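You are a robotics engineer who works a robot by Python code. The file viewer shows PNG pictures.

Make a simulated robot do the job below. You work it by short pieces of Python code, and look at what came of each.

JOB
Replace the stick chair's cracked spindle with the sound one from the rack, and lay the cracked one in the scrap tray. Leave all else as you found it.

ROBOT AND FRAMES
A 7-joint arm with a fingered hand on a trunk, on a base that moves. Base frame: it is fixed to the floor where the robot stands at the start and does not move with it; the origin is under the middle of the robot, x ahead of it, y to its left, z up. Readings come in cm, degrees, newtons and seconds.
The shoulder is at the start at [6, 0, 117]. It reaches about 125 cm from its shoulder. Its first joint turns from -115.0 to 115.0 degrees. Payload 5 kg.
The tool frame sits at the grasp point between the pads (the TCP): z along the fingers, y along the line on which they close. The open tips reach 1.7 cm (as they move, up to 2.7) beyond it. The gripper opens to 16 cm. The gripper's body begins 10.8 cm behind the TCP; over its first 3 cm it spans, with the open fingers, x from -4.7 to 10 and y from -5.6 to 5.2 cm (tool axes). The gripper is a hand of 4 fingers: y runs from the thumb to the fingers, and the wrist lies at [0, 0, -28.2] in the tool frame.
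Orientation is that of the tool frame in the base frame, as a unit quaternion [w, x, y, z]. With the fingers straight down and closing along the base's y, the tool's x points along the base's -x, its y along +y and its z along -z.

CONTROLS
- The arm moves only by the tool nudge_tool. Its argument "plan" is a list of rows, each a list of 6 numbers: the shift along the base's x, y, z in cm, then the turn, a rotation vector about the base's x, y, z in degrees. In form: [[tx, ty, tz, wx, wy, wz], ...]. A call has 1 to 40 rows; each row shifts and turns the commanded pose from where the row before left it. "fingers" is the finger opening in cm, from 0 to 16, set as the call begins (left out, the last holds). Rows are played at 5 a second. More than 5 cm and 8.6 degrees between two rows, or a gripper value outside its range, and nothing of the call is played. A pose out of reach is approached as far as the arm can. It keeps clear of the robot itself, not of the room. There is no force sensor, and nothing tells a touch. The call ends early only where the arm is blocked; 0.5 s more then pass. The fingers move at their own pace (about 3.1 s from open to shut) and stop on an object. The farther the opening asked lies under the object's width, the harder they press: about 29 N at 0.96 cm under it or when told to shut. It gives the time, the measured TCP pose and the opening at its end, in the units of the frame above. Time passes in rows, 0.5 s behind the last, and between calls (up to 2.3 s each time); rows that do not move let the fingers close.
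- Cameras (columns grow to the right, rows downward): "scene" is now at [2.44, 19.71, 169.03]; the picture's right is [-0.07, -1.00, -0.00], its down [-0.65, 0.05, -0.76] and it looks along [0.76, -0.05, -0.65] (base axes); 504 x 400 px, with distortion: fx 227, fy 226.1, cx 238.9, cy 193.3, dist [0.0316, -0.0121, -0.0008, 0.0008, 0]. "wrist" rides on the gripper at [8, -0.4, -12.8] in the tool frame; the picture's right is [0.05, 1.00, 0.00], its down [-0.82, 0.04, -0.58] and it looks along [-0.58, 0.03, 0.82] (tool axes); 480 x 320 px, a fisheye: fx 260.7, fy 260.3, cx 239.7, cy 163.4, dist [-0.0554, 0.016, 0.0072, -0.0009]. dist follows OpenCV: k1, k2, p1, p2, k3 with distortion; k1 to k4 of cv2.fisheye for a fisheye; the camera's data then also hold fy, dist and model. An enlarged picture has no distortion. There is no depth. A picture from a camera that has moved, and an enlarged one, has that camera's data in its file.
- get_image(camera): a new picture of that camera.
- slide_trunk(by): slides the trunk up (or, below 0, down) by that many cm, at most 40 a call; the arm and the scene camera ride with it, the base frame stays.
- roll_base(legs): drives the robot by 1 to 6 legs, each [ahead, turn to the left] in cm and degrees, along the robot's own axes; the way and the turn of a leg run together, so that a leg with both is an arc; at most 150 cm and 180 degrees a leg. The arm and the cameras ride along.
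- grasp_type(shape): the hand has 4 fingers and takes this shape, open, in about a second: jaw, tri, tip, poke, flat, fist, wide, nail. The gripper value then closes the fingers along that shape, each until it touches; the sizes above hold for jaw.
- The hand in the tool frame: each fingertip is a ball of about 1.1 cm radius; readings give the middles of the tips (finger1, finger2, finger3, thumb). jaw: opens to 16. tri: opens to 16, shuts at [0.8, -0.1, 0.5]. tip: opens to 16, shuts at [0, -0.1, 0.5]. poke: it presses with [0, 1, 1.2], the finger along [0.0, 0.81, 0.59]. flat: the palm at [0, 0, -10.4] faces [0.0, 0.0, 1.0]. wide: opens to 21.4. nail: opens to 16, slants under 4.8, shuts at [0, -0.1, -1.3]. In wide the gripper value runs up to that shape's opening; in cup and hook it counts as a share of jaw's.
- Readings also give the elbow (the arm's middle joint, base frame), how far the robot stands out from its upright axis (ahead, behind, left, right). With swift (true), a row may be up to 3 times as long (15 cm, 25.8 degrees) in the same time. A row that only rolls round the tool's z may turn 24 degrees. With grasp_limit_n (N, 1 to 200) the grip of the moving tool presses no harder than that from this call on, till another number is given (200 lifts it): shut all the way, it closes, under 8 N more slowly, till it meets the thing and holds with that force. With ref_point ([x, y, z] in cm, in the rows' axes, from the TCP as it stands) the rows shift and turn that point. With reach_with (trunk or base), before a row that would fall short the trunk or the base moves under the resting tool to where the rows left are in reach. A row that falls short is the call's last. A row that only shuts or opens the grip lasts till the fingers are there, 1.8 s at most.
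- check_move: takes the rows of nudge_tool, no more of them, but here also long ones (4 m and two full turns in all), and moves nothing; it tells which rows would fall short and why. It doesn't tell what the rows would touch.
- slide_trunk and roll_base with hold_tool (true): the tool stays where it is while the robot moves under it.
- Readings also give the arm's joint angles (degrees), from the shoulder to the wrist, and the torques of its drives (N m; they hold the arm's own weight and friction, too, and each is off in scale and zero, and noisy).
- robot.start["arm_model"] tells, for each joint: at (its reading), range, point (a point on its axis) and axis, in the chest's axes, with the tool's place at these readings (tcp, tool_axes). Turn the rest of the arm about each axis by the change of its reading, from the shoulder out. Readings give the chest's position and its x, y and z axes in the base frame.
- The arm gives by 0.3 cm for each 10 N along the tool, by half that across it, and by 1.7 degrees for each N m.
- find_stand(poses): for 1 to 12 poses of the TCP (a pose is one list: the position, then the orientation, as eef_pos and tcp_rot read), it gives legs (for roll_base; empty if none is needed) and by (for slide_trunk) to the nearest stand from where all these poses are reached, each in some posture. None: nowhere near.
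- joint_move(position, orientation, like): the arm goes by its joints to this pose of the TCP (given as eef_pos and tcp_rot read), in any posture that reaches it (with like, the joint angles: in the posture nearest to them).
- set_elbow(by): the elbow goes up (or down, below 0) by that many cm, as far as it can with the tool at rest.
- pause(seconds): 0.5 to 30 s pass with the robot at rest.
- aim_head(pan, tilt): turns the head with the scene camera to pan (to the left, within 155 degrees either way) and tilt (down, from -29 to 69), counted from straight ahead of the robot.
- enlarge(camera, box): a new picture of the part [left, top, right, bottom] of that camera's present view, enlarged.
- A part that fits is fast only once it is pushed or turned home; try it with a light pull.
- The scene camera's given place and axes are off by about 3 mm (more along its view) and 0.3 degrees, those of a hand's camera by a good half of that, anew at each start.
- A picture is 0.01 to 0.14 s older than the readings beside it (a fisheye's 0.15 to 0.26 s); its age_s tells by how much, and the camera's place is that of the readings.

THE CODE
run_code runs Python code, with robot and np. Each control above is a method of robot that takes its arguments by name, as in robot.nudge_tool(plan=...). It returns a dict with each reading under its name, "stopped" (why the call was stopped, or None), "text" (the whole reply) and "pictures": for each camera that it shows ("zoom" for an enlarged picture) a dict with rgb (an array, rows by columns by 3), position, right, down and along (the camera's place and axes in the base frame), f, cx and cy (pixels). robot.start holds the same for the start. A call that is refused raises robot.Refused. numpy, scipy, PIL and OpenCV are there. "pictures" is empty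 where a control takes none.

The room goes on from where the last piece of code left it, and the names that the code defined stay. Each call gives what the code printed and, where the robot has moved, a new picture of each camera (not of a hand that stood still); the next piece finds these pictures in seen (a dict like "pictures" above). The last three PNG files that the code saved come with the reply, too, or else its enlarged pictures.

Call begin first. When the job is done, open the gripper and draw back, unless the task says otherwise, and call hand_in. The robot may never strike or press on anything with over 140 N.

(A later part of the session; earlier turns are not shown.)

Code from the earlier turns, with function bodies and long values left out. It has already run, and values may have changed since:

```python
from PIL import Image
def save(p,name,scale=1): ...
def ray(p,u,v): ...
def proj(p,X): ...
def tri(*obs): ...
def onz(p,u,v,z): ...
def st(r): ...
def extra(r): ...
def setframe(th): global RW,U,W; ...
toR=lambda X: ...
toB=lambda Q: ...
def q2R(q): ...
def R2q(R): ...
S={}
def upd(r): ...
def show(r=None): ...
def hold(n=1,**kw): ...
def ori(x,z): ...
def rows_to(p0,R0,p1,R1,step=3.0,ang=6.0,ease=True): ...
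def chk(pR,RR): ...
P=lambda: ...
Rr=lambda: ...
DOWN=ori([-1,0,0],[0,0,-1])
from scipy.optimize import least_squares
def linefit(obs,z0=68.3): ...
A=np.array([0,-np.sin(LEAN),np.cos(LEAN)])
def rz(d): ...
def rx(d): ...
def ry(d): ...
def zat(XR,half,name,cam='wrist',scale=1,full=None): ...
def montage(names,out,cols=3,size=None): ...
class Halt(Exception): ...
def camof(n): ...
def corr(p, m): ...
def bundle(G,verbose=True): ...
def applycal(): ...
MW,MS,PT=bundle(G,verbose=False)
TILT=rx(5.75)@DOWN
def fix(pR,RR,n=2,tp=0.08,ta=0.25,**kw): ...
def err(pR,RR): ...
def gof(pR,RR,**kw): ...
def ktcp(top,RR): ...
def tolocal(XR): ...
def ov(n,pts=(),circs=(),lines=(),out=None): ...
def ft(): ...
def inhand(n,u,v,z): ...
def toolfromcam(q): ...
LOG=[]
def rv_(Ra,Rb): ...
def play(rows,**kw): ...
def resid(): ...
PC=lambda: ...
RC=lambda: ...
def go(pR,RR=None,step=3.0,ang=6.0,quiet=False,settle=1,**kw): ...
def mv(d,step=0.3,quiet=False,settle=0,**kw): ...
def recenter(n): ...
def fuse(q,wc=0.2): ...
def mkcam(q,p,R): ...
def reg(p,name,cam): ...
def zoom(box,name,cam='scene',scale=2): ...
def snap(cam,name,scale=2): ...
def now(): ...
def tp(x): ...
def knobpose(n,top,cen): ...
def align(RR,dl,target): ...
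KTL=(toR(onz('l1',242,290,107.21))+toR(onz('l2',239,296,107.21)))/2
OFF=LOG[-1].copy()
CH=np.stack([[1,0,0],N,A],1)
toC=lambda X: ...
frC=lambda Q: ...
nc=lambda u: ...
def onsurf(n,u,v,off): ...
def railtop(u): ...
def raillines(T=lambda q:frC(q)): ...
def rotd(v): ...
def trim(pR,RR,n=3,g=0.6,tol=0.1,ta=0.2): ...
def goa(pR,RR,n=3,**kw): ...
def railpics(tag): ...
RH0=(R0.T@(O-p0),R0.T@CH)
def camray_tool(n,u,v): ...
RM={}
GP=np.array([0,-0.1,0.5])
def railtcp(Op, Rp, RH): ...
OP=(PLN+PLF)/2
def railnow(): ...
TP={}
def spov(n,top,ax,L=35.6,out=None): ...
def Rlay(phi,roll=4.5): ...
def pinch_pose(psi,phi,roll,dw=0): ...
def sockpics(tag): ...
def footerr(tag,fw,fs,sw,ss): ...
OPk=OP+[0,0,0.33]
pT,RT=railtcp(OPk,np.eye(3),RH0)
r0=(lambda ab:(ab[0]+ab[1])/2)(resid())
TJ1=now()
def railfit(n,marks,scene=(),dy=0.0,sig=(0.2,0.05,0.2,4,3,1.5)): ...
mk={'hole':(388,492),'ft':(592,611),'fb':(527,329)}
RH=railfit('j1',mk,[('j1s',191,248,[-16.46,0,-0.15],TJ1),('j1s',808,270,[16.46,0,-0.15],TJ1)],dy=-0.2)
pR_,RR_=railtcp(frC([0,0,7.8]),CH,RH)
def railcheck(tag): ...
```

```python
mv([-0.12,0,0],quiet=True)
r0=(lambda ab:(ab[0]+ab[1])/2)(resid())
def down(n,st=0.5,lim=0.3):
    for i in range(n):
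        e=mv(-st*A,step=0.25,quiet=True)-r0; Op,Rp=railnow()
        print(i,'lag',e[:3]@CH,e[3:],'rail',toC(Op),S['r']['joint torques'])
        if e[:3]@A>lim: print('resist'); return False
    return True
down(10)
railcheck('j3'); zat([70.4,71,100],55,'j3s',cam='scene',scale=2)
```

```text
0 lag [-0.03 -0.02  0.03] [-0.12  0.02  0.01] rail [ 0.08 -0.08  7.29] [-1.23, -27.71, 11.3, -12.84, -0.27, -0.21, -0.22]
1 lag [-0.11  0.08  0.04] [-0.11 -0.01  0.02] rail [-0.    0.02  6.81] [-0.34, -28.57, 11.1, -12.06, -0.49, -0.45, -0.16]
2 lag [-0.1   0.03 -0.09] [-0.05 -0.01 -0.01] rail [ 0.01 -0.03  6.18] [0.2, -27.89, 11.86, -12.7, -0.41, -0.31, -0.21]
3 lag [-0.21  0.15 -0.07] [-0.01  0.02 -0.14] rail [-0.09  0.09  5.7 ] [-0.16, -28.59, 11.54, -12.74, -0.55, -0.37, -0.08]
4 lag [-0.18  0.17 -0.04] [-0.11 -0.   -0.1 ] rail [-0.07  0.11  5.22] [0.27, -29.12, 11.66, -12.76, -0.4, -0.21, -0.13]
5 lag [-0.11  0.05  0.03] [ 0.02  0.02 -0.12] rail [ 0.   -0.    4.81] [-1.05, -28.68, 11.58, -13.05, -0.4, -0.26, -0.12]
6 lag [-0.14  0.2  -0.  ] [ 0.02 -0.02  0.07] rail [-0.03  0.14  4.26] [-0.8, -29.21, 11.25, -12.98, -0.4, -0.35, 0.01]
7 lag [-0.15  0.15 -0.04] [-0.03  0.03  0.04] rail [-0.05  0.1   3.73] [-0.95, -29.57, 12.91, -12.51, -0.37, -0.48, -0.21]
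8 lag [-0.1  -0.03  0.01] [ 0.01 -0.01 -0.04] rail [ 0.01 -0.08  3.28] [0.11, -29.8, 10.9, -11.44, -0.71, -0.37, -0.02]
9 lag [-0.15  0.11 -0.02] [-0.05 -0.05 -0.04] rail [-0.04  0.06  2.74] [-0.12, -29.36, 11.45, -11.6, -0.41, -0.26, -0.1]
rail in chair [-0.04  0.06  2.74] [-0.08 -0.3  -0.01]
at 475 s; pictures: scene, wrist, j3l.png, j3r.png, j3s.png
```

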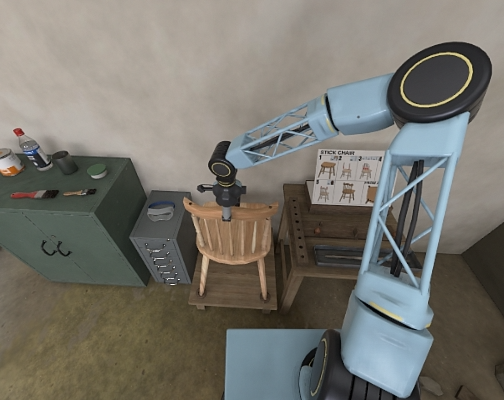

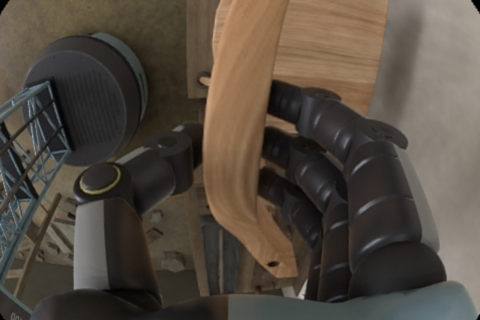

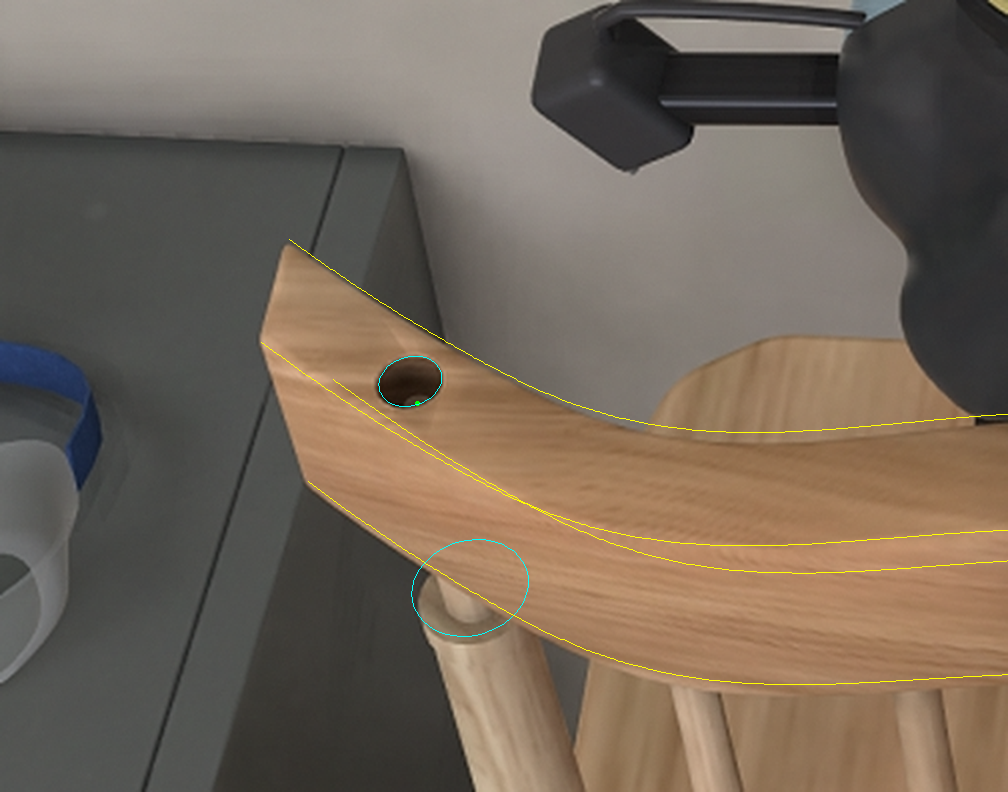

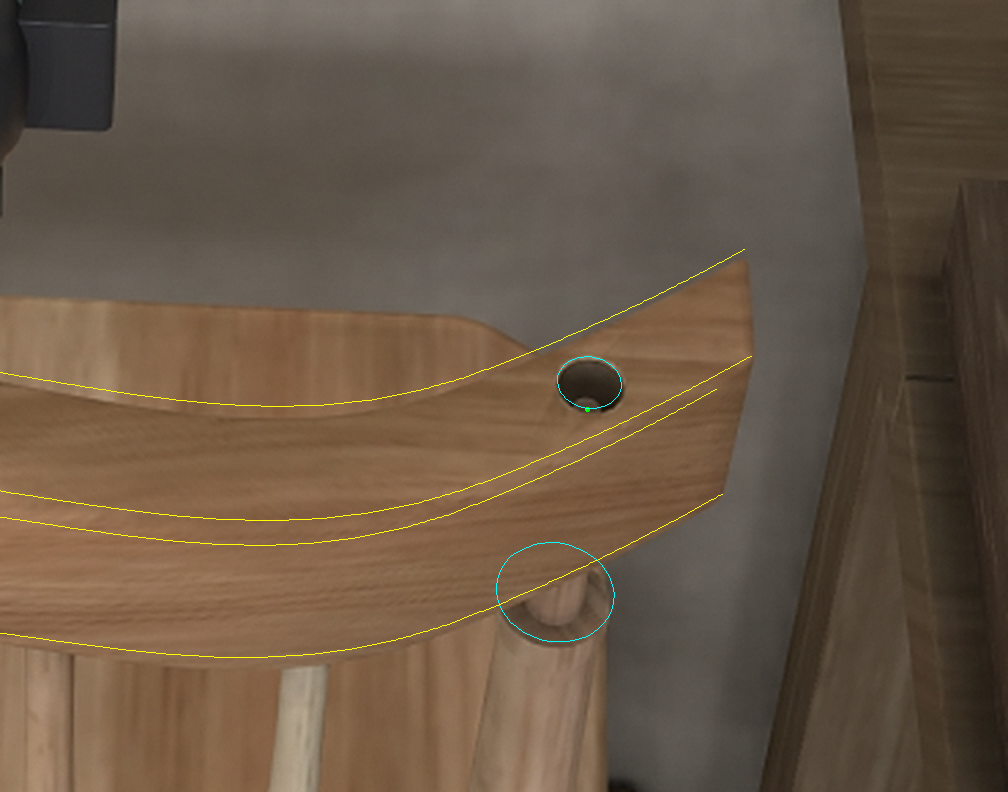

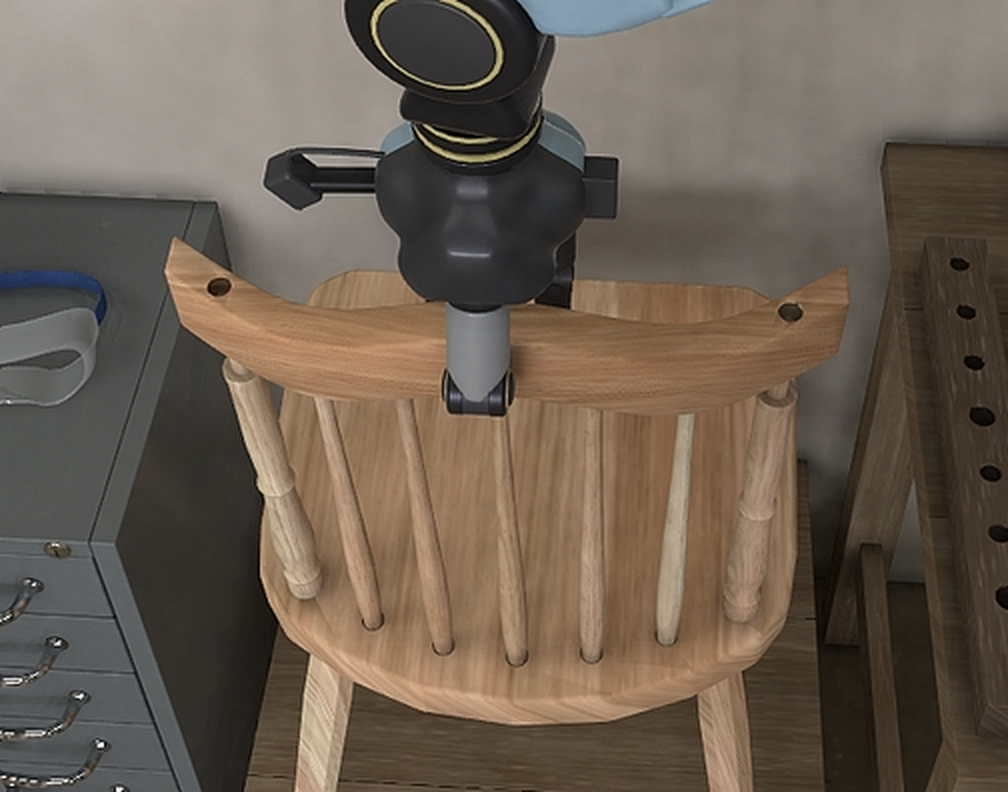

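```python
down(11,0.3,0.32)
zoom([225,205,335,305],'j4','wrist',2); zat([70.4,71,100],55,'j4s',cam='scene',scale=2)
```

```text
0 lag [-0.21  0.08 -0.02] [-0.01 -0.06 -0.04] rail [-0.09  0.03  2.45] [-1.15, -30.75, 12.04, -12.69, -0.58, -0.5, -0.21]
1 lag [-0.2   0.09  0.01] [ 0.03 -0.04 -0.06] rail [-0.08  0.04  2.18] [-0.23, -29.5, 12.39, -12.02, -0.5, -0.54, -0.18]
2 lag [-0.19  0.1   0.03] [-0.   -0.04 -0.05] rail [-0.08  0.04  1.9 ] [-1.36, -30.04, 11.99, -11.37, -0.46, -0.38, -0.16]
3 lag [-0.21  0.13 -0.02] [-0.01  0.   -0.  ] rail [-0.11  0.07  1.55] [-1.13, -29.88, 11.56, -12.06, -0.49, -0.36, -0.07]
4 lag [-0.29  0.08  0.  ] [-0.01 -0.   -0.05] rail [-0.18  0.03  1.27] [-0.06, -30.11, 11.44, -12.13, -0.32, -0.26, -0.32]
5 lag [-0.1   0.08  0.13] [-0.04 -0.02 -0.03] rail [0.01 0.02 1.1 ] [-1.04, -30.19, 12.05, -11.56, -0.37, -0.31, -0.15]
6 lag [-0.17  0.02  0.04] [ 0.06  0.08 -0.14] rail [-0.05 -0.03  0.71] [-1.44, -30.74, 11.65, -9.8, 0.07, -0.07, -0.22]
7 lag [-0.13  0.03 -0.02] [ 0.11  0.02 -0.12] rail [-0.01 -0.02  0.36] [-1.06, -29.85, 11.3, -8.8, 0.0, -0.35, -0.13]
8 lag [ 0.04 -0.07 -0.05] [ 0.08  0.   -0.09] rail [ 0.15 -0.12  0.03] [-1.38, -29.9, 11.34, -9.04, 0.04, -0.19, -0.16]
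9 lag [-0.29  0.    0.05] [ 0.18 -0.    0.03] rail [-0.19 -0.04 -0.16] [-0.91, -29.57, 11.2, -8.6, 0.4, -0.18, -0.24]
10 lag [-0.11  0.05  0.36] [ 0.24  0.08 -0.1 ] rail [ 0.    0.01 -0.15] [-1.19, -27.54, 9.27, -6.85, 0.12, -0.15, -0.13]
resist
at 483 s; pictures: scene, wrist, j4.png, j4s.png
```

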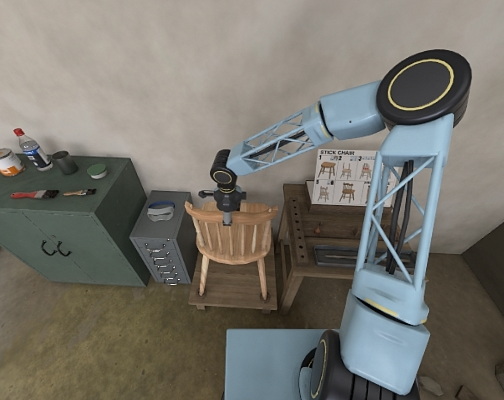

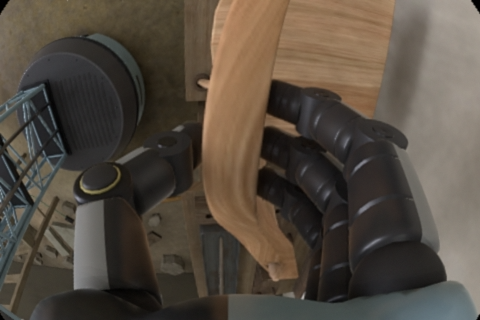

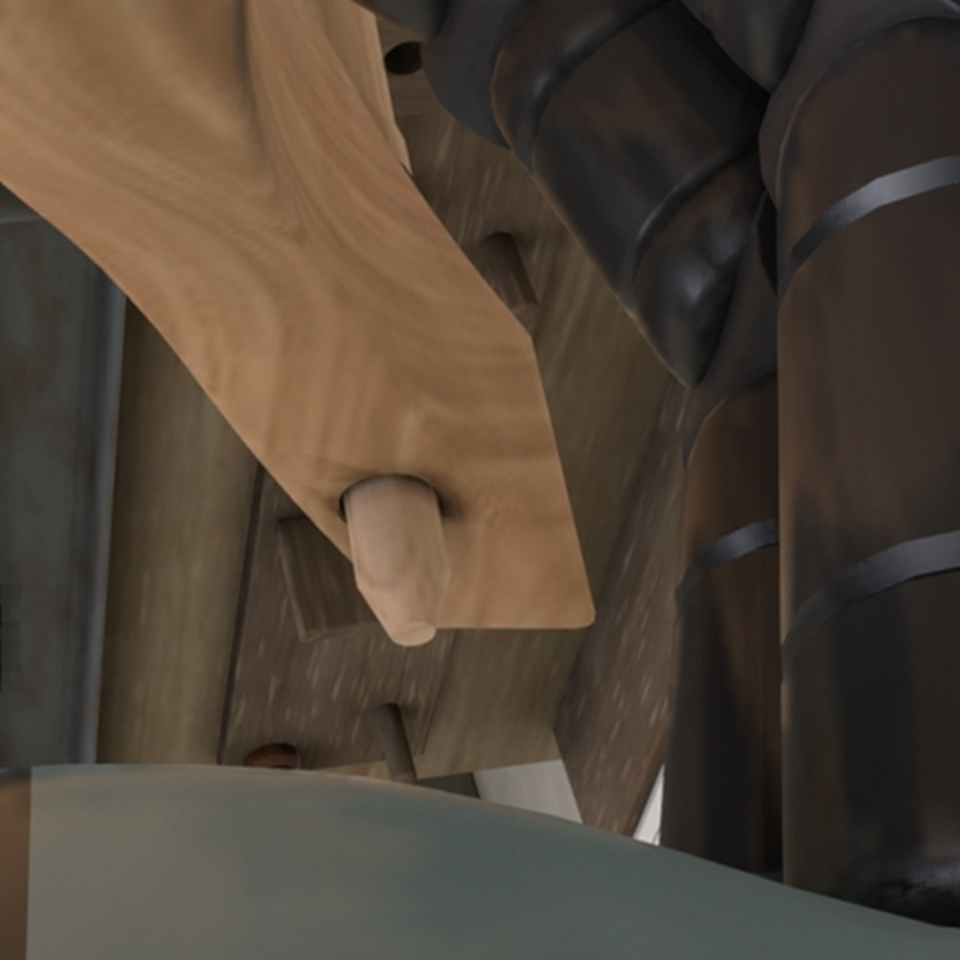

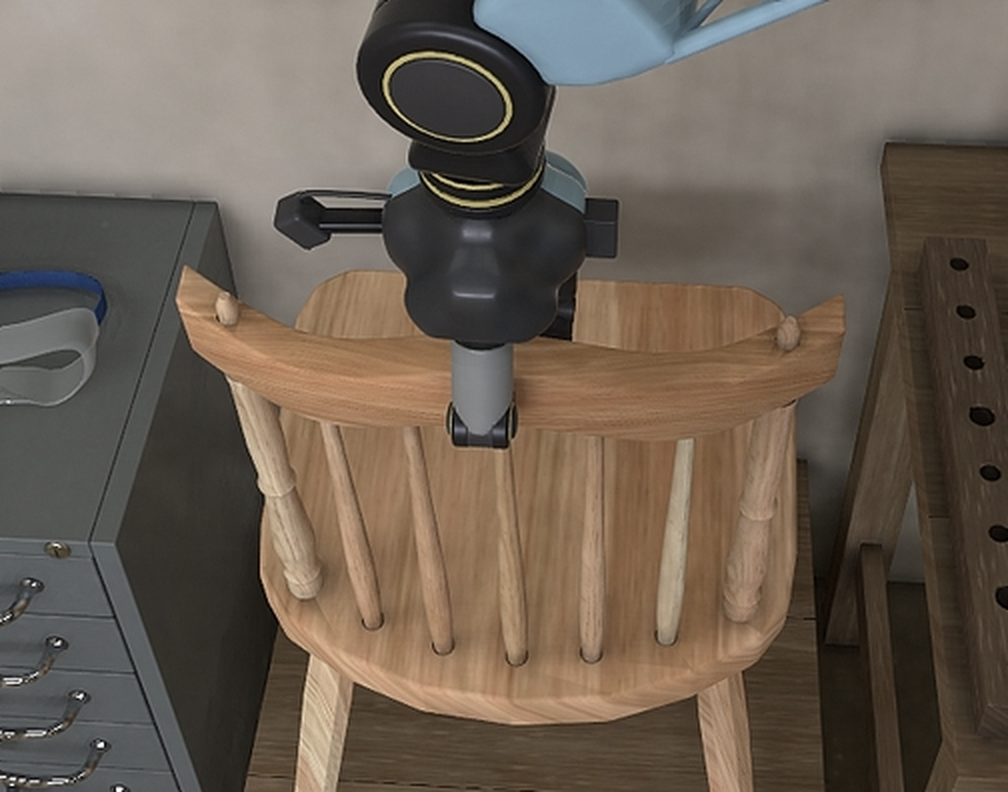

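```python
down(1,0.3,0.9)
mv(0.6*A,step=0.2,quiet=True)
play([[0]*6]*7,fingers=6.5)
zoom([225,205,335,305],'j5','wrist',2)
mv(8*A,step=1.5,quiet=True)
go([112,70,120],DOWN,step=4,quiet=True)
upd(robot.grasp_type(shape='tri'))
zat([70.4,71,100],55,'j5s',cam='scene',scale=2)
a=np.array(Image.open('r0.png').convert('RGB')).astype(int); b=np.array(Image.open('j5s.png').convert('RGB')).astype(int)
Image.fromarray(np.clip(np.abs(a-b)*3,0,255).astype(np.uint8)).save('diff.png')
```

```text
0 lag [-0.06  0.05  0.63] [0.25 0.09 0.03] rail [ 0.05  0.   -0.18] [-0.02, -25.19, 6.52, -6.07, 0.18, 0.11, -0.26]
at 494 s; pictures: scene, wrist, j5.png, j5s.png, diff.png
```

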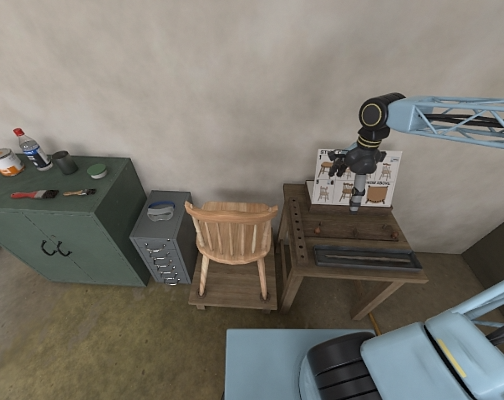

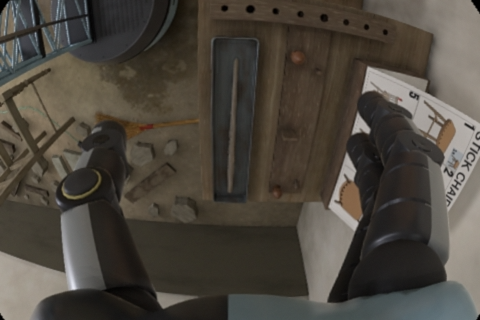

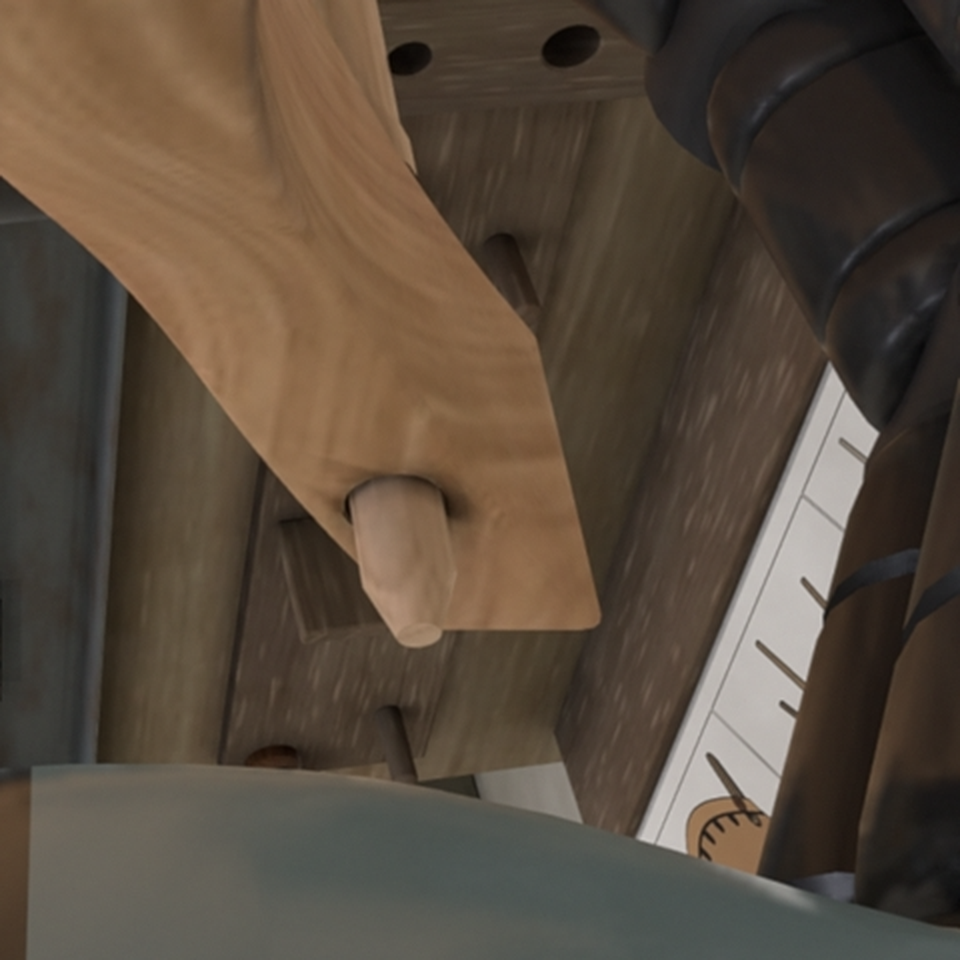

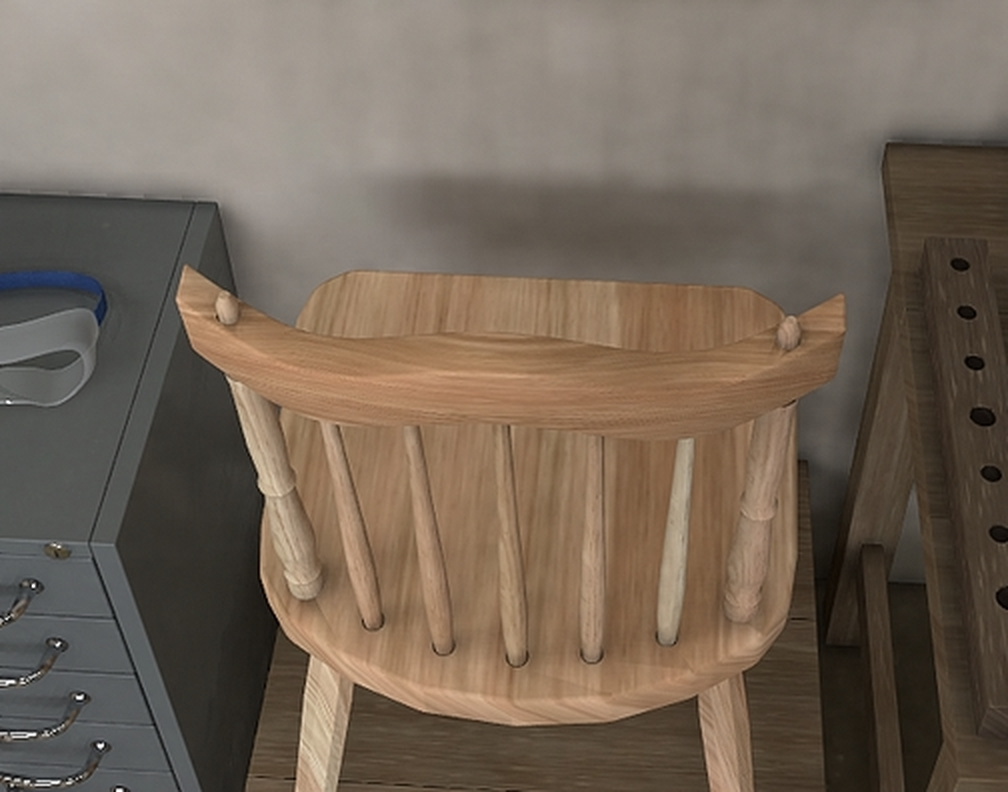

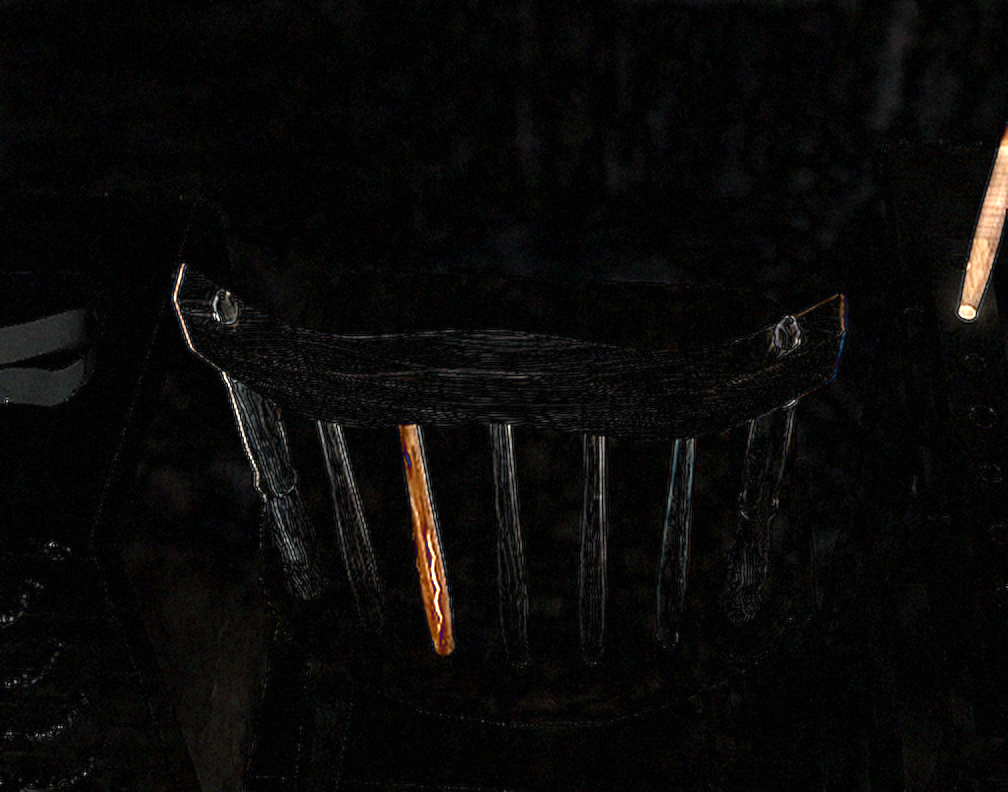

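```python
KOFF=np.array([0.8,0.0,0.5])
KN=np.array([114.55,83.17,79.47])
go([118,78,100],DOWN,step=4,quiet=True,fingers=4.8)
go(ktcp(KN,DOWN)+[3,0,7],DOWN,step=3,quiet=True); OFF[:]=LOG[-1]
zat(KN,45,'k10',scale=1); ov('k10',[KN],[(KN-[0,0,2],[0,0,1],1.5)])
goa(ktcp(KN,DOWN)+[0,0,3.5],DOWN,n=1)
zat(KN,45,'k11',scale=1); ov('k11',[KN],[(KN-[0,0,2],[0,0,1],1.5)])
montage(['k10','k11'],'m',2)
```

```text
trim 1 err [0.   0.07 0.02] [-0.14  0.09  0.08] w 4.75 J [54.8, 74.2, 54.7, 95.9, -74.5, 54.5, 34.4]
at 500 s; pictures: scene, wrist, k10.png, k11.png, m.png
```

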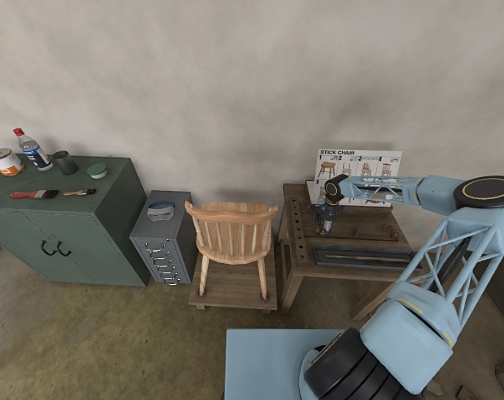

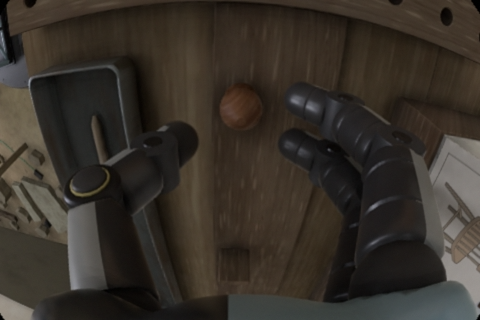

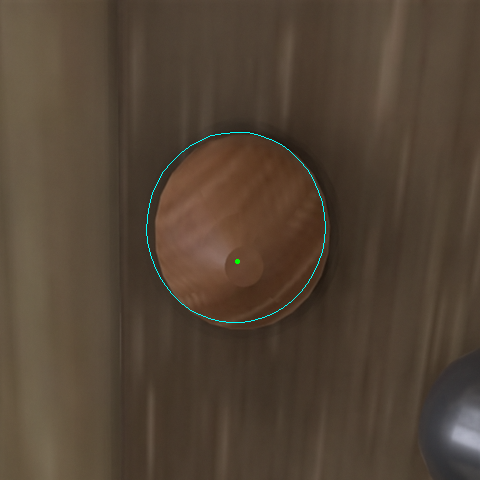

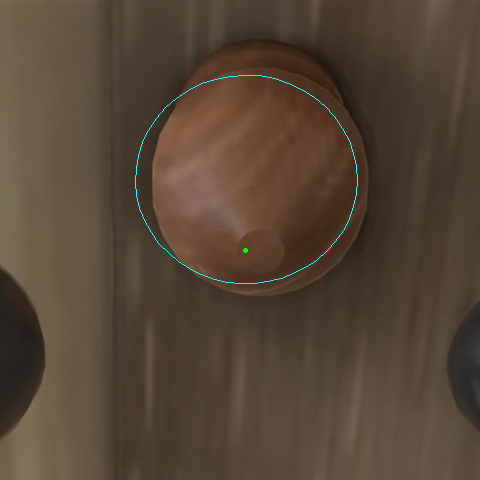

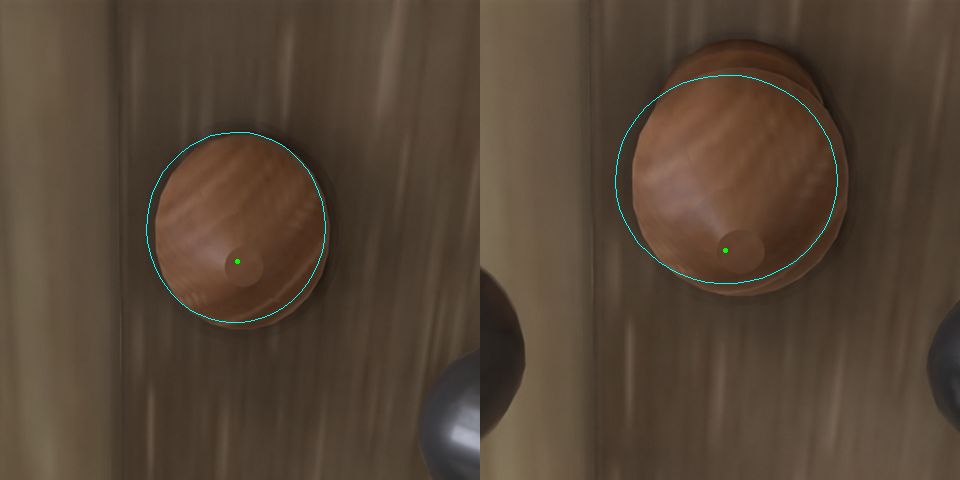

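```python
KN=(toR(onz('k10',243,266,79.47))+toR(onz('k11',261,251,79.47)))/2; print(KN)
KOFF=np.array([0.8,0.12,0.5])
goa(ktcp(KN,DOWN),DOWN,step=1,n=2)
zoom([190,70,300,180],'k12','wrist',1)
play([[0]*6]*10,fingers=0,grasp_limit_n=12); ft()
zoom([190,70,300,180],'k13','wrist',1)
mv([0,0,2],step=0.4); mv([0,0,4],step=1.5,quiet=True)
go([116,78,100],DOWN,step=4,quiet=True,settle=0)
go([108,72,118],DOWN,step=4.5,quiet=True,settle=0)
TNL=frC([-16.35,0.05,1.85])
go(TNL-TILT@np.array([4.5,0,9])+[0,0,3],TILT,step=4.5,quiet=True); OFF[:]=LOG[-1]
goa(TNL-TILT@np.array([4.5,0,6.0]),TILT,n=1)
zat(tp([3,0,3]),75,'k14',scale=2); ov('k14',[TNL]); ft()
zat(TNL,10,'k14s',cam='scene',scale=1); ov('k14s',[TNL])
montage(['k12','k13','k14s'],'m',3)
```

```text
[114.58  83.3   79.47]
trim 2 err [ 0.06 -0.   -0.11] [-0.16 -0.32 -0.47] w 4.75 J [53.5, 77.0, 52.4, 94.1, -76.9, 52.8, 35.8]
   tips [[2.99, 0.65, 0.44], [-0.03, 1.95, 0.6], [-2.97, 9.69, 0.3], [-0.05, -2.28, 0.43]] tq [-1.61, -43.37, 16.69, -5.22, -0.15, -0.98, 0.0]
at [115.55  83.35  79.72] res [-0.13  0.03  0.13  0.08 -0.31 -0.45] tq [-0.66, -41.45, 13.99, -4.22, -0.03, -0.26, -0.13] w 1.36
trim 1 err [0.02 0.03 0.07] [-0.09  0.02  0.19] w 1.38 J [11.1, 48.5, 65.7, 100.6, -55.1, 63.4, 76.7]
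   tips [[3.01, 0.86, 0.58], [-0.04, 2.0, 0.62], [-3.01, 9.31, 0.41], [-0.05, -2.28, 0.43]] tq [-0.44, -34.6, 12.77, -11.49, -0.31, -0.13, -0.12]
at 518 s; pictures: scene, wrist, k14.png, k14s.png, m.png
```

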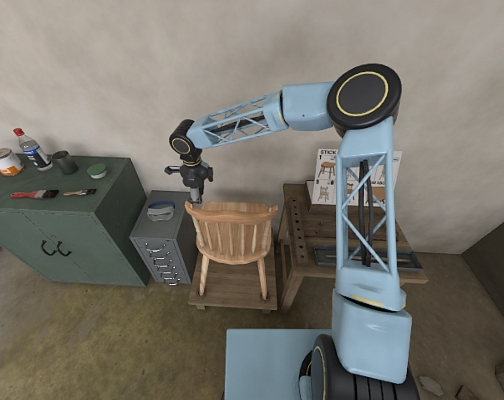

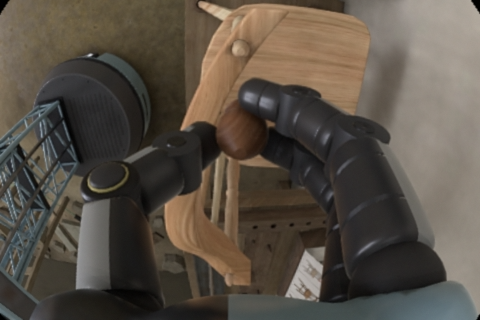

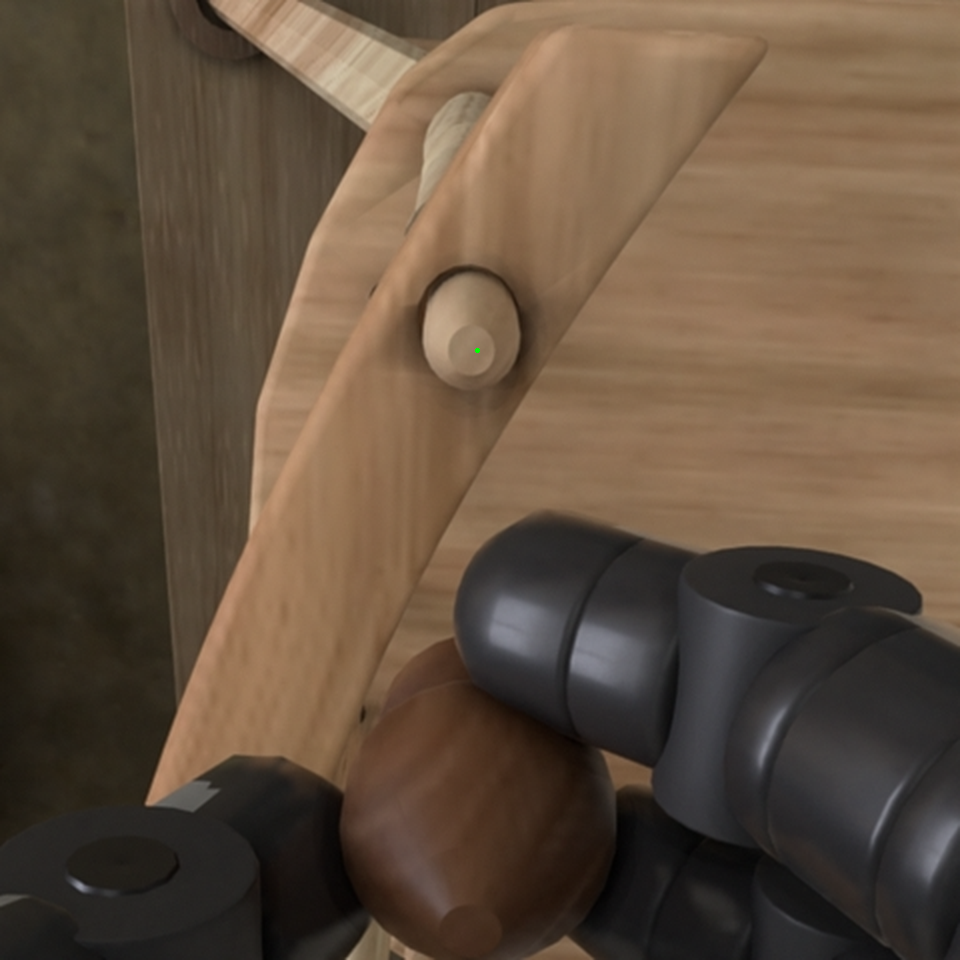

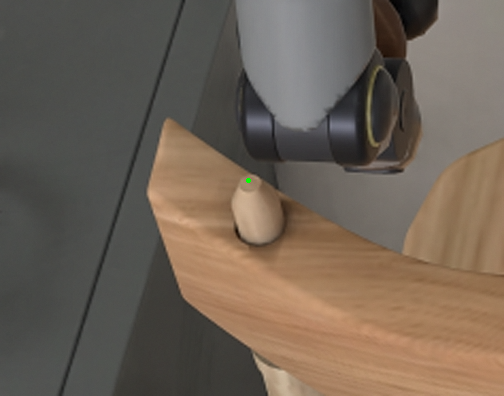

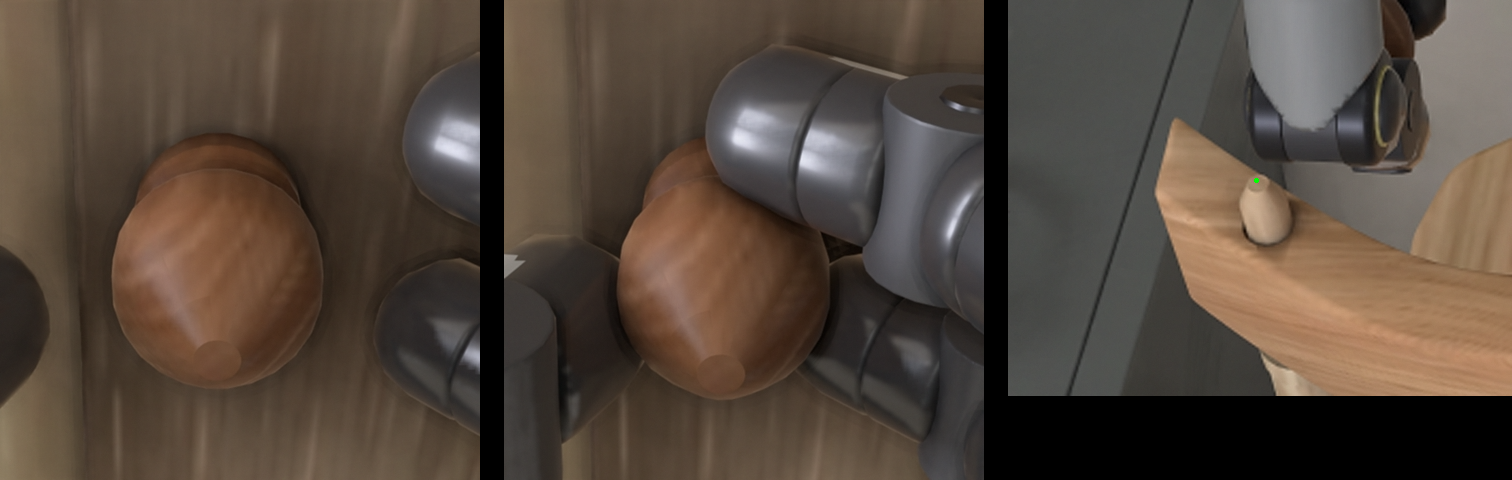

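```python
X,e=tri(('k14',472,350),('k14s',249,183)); TNL=toR(X); print(toC(TNL),e)
t,d=knobpose('k14',(471,932),(478,822))
Rk=align(TILT,d,-A); bl=t+4.2*d
go(TNL+2.5*A-Rk@bl-OFF[:3],Rk,quiet=True)
goa(TNL+0.5*A-Rk@bl,Rk,step=0.7,n=3)
r0=(lambda ab:(ab[0]+ab[1])/2)(resid())
def kdown(n,st=0.3,lim=0.3,**kw):
    for i in range(n):
        e=mv(-st*A,step=0.15,quiet=True,**kw)-r0
        print(i,'lag',e[:3]@CH,'base',toC(tp(bl)),S['r']['joint torques'],S['r']['width'])
        if e[:3]@A>lim: print('resist'); return
kdown(9,0.3,0.2)
zoom([190,70,300,180],'k15','wrist',1); zat(TNL,12,'k15s',cam='scene',scale=1); ft()
montage(['k15','k15s'],'m',2)
```

```text
[-16.34  -0.01   1.8 ] [0.01 0.01]
top [ 0.66  0.02 -1.7 ] cen [0.68 0.1  0.3 ] tilt [0.41 2.31] base [0.69 0.19 2.5 ]
trim 3 err [0.   0.02 0.03] [-0.37 -0.02 -0.36] w 1.38 J [5.7, 52.8, 63.3, 95.7, -55.0, 65.2, 77.5]
0 lag [0.03 0.02 0.11] base [-16.3    0.01   2.14] [-0.75, -36.96, 13.34, -11.12, -0.29, -0.23, -0.24] 1.38
1 lag [0.11 0.02 0.04] base [-16.21   0.02   1.77] [-0.73, -37.02, 13.08, -10.48, 0.02, 0.04, -0.15] 1.38
2 lag [ 0.06 -0.08 -0.1 ] base [-16.26  -0.08   1.34] [-0.76, -37.73, 13.02, -11.07, -0.14, -0.19, -0.17] 1.38
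3 lag [ 0.21 -0.02 -0.05] base [-16.12  -0.03   1.08] [-0.93, -38.74, 12.31, -10.55, -0.32, -0.23, -0.12] 1.38
4 lag [ 0.13 -0.02 -0.16] base [-16.2   -0.02   0.68] [-1.05, -37.96, 11.8, -10.18, -0.33, -0.27, -0.19] 1.38
5 lag [ 0.03  0.09 -0.07] base [-16.3    0.09   0.47] [-0.39, -37.85, 12.88, -10.08, -0.25, -0.28, -0.04] 1.38
6 lag [ 0.07 -0.05 -0.05] base [-16.26  -0.05   0.19] [-1.25, -37.92, 13.28, -9.76, -0.12, -0.35, -0.09] 1.38
7 lag [ 0.09 -0.07 -0.11] base [-16.24  -0.07  -0.17] [-0.11, -37.94, 13.02, -10.49, -0.08, -0.18, -0.18] 1.38
8 lag [ 0.21 -0.1   0.07] base [-16.12  -0.1   -0.29] [-0.22, -36.73, 13.57, -10.58, -0.21, -0.19, -0.09] 1.38
   tips [[3.01, 0.86, 0.58], [-0.04, 2.0, 0.62], [-3.01, 9.31, 0.41], [0.06, -2.18, 0.44]] tq [-0.22, -36.73, 13.57, -10.58, -0.21, -0.19, -0.09]
at 532 s; pictures: scene, wrist, k15.png, k15s.png, m.png
```

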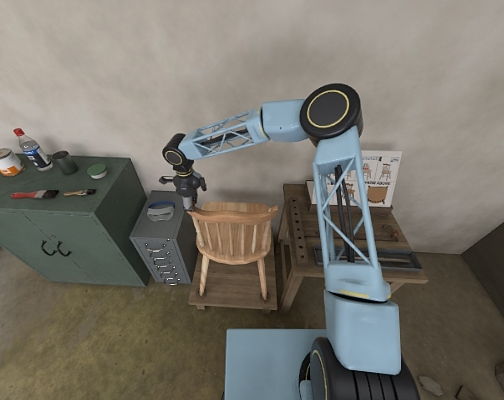

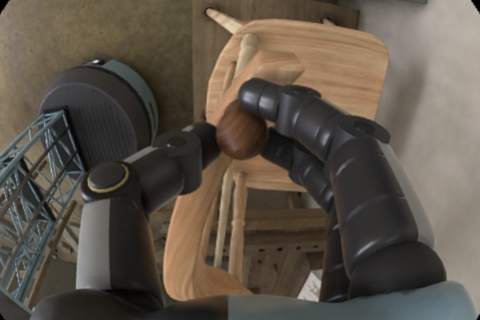

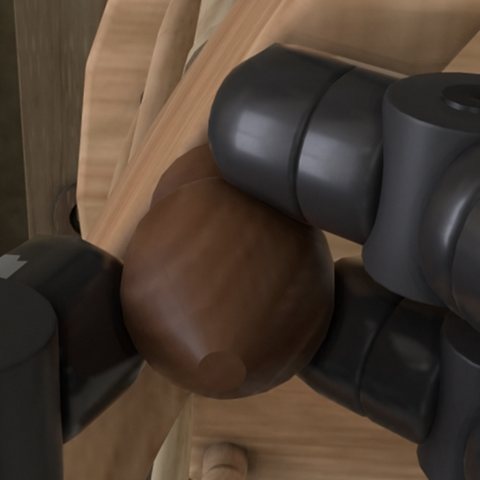

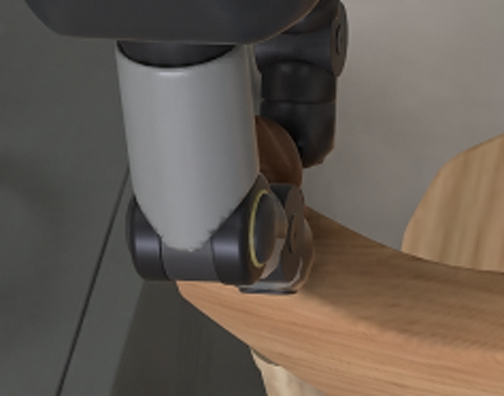

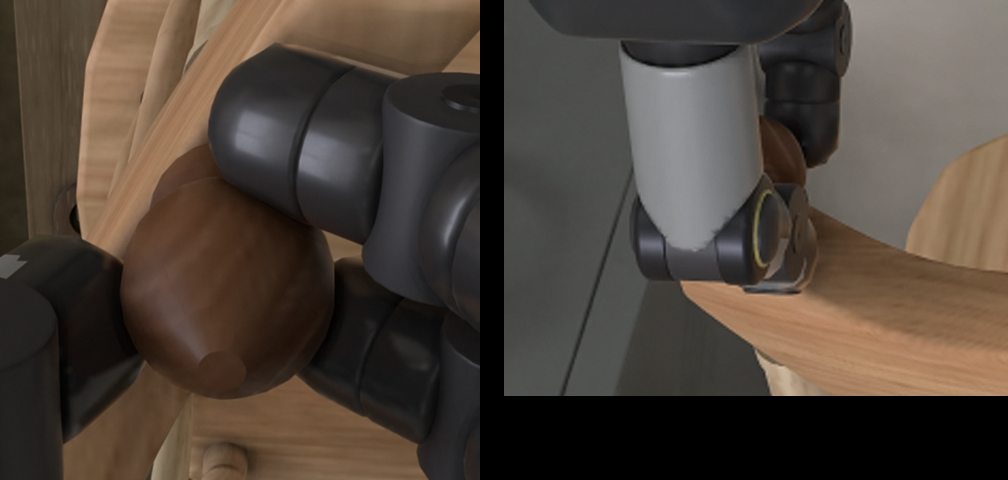

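```python
play([[0]*6]*3,grasp_limit_n=25)
kdown(3,0.25,0.55)
upd(robot.pause(seconds=0.5))
zoom([190,70,300,180],'k16','wrist',1)
for i in range(6):
    e=mv(0.2*A,step=0.1,quiet=True)-r0
    print('up',i,'lag',e[:3]@CH,'base',toC(tp(bl)),S['r']['joint torques'],S['r']['width'])
    if e[:3]@A<-0.2: break
zoom([190,70,300,180],'k17','wrist',1); ft()
montage(['k16','k17'],'m',2)
```

```text
0 lag [ 0.11 -0.06  0.17] base [-16.23  -0.04  -0.45] [-1.41, -36.07, 10.8, -8.13, -0.15, -0.27, -0.27] 1.32
1 lag [0.2  0.   0.37] base [-16.13   0.02  -0.49] [-0.4, -33.04, 9.57, -8.43, 0.02, -0.3, -0.32] 1.33
2 lag [0.07 0.1  0.53] base [-16.27   0.13  -0.58] [0.64, -32.94, 8.45, -7.36, 0.03, -0.22, -0.17] 1.33
up 0 lag [-0.03  0.08  0.34] base [-16.37   0.1   -0.57] [-1.23, -34.24, 10.81, -8.39, 0.14, -0.33, -0.17] 1.32
up 1 lag [-0.06  0.01  0.16] base [-16.4    0.03  -0.55] [-0.85, -36.0, 11.57, -9.23, 0.26, -0.29, -0.38] 1.31
up 2 lag [ 0.05  0.03 -0.07] base [-16.28   0.05  -0.58] [-0.56, -37.09, 13.25, -9.85, 0.01, 0.03, -0.22] 1.31
up 3 lag [ 0.05  0.03 -0.14] base [-16.28   0.04  -0.46] [-0.7, -40.51, 14.48, -10.8, -0.16, -0.23, -0.15] 1.31
up 4 lag [-0.06  0.06 -0.1 ] base [-16.39   0.07  -0.21] [-1.88, -39.85, 15.6, -11.33, 0.23, -0.29, -0.23] 1.25
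up 5 lag [ 0.02 -0.14 -0.19] base [-16.3   -0.13  -0.11] [-1.57, -40.72, 15.11, -10.87, -0.02, -0.54, -0.21] 1.25
   tips [[2.93, 0.49, 0.64], [-0.02, 2.02, 0.54], [-2.96, 9.45, 0.47], [-0.01, -2.01, 0.3]] tq [-1.57, -40.72, 15.11, -10.87, -0.02, -0.54, -0.21]
at 540 s; pictures: scene, wrist, k16.png, k17.png, m.png
```

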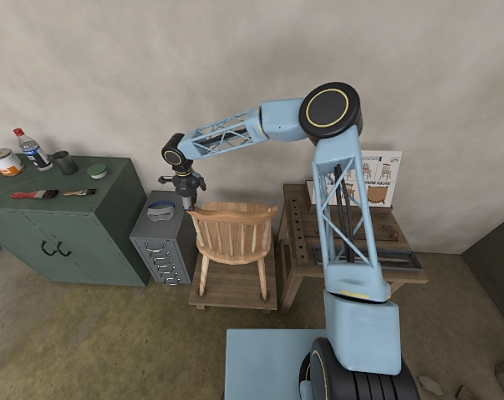

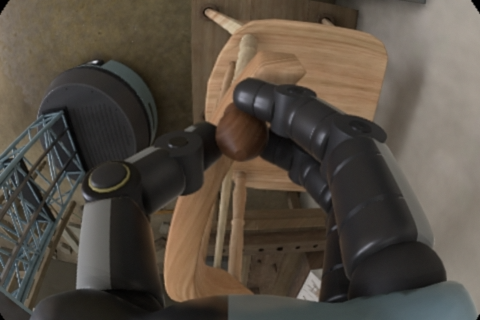

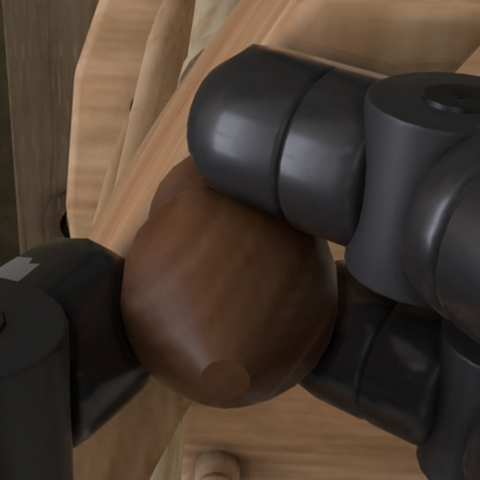

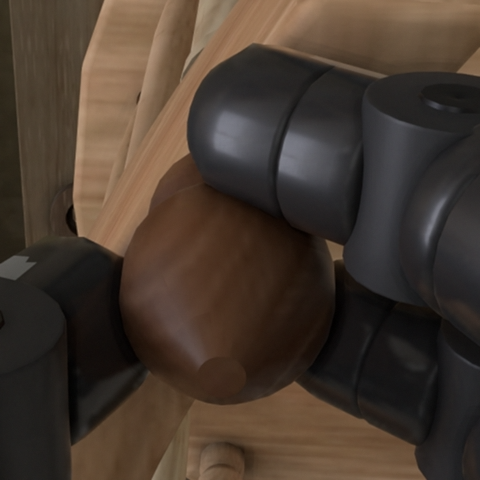

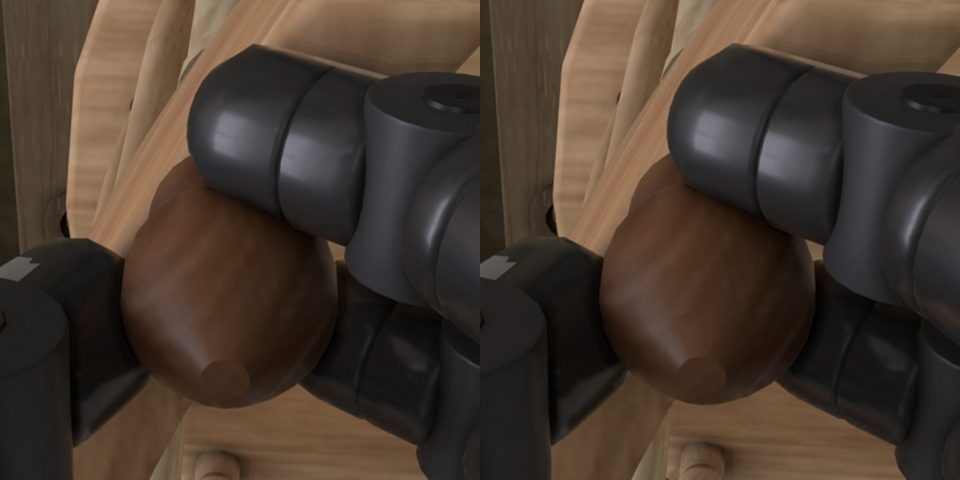

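```python
kdown(6,0.22,0.5)
mv(0.45*A,step=0.15,quiet=True)
play([[0]*6]*6,fingers=5.5)
mv(4*A,step=1,quiet=True)
zat(KTL-2*A,70,'k18',scale=1); ov('k18',[KTL],[(KTL-2*A,A,1.5)])
mv(8*A,step=2.5,quiet=True)
go([112,72,119],DOWN,step=4.5,quiet=True)
zat(PT['knobL'],10,'k19',cam='scene',scale=2)
Image.open('k3.png').resize((504,396)).save('k3h.png'); Image.open('k19.png').resize((504,396)).save('k19h.png')
montage(['k18','k3h','k19h'],'m',3)
```

```text
0 lag [ 0.    0.02 -0.23] base [-16.33   0.03  -0.36] [0.8, -39.15, 14.38, -10.87, 0.28, -0.14, -0.16] 1.25
1 lag [ 0.14  0.01 -0.12] base [-16.19   0.02  -0.47] [-0.49, -40.04, 14.84, -11.08, 0.19, 0.08, -0.24] 1.25
2 lag [ 0.08 -0.03  0.13] base [-16.25  -0.01  -0.44] [0.25, -38.6, 13.96, -9.88, 0.31, 0.08, -0.15] 1.34
3 lag [0.02 0.05 0.23] base [-16.32   0.06  -0.56] [-1.31, -36.2, 10.56, -8.27, 0.05, -0.24, -0.09] 1.37
4 lag [0.1  0.03 0.47] base [-16.24   0.04  -0.54] [0.25, -33.2, 9.91, -8.18, 0.15, -0.08, -0.31] 1.35
5 lag [0.08 0.01 0.55] base [-16.26   0.03  -0.68] [-0.93, -30.44, 9.16, -6.34, 0.15, -0.12, -0.07] 1.34
resist
at 556 s; pictures: scene, wrist, k3h.png, k19h.png, m.png
```

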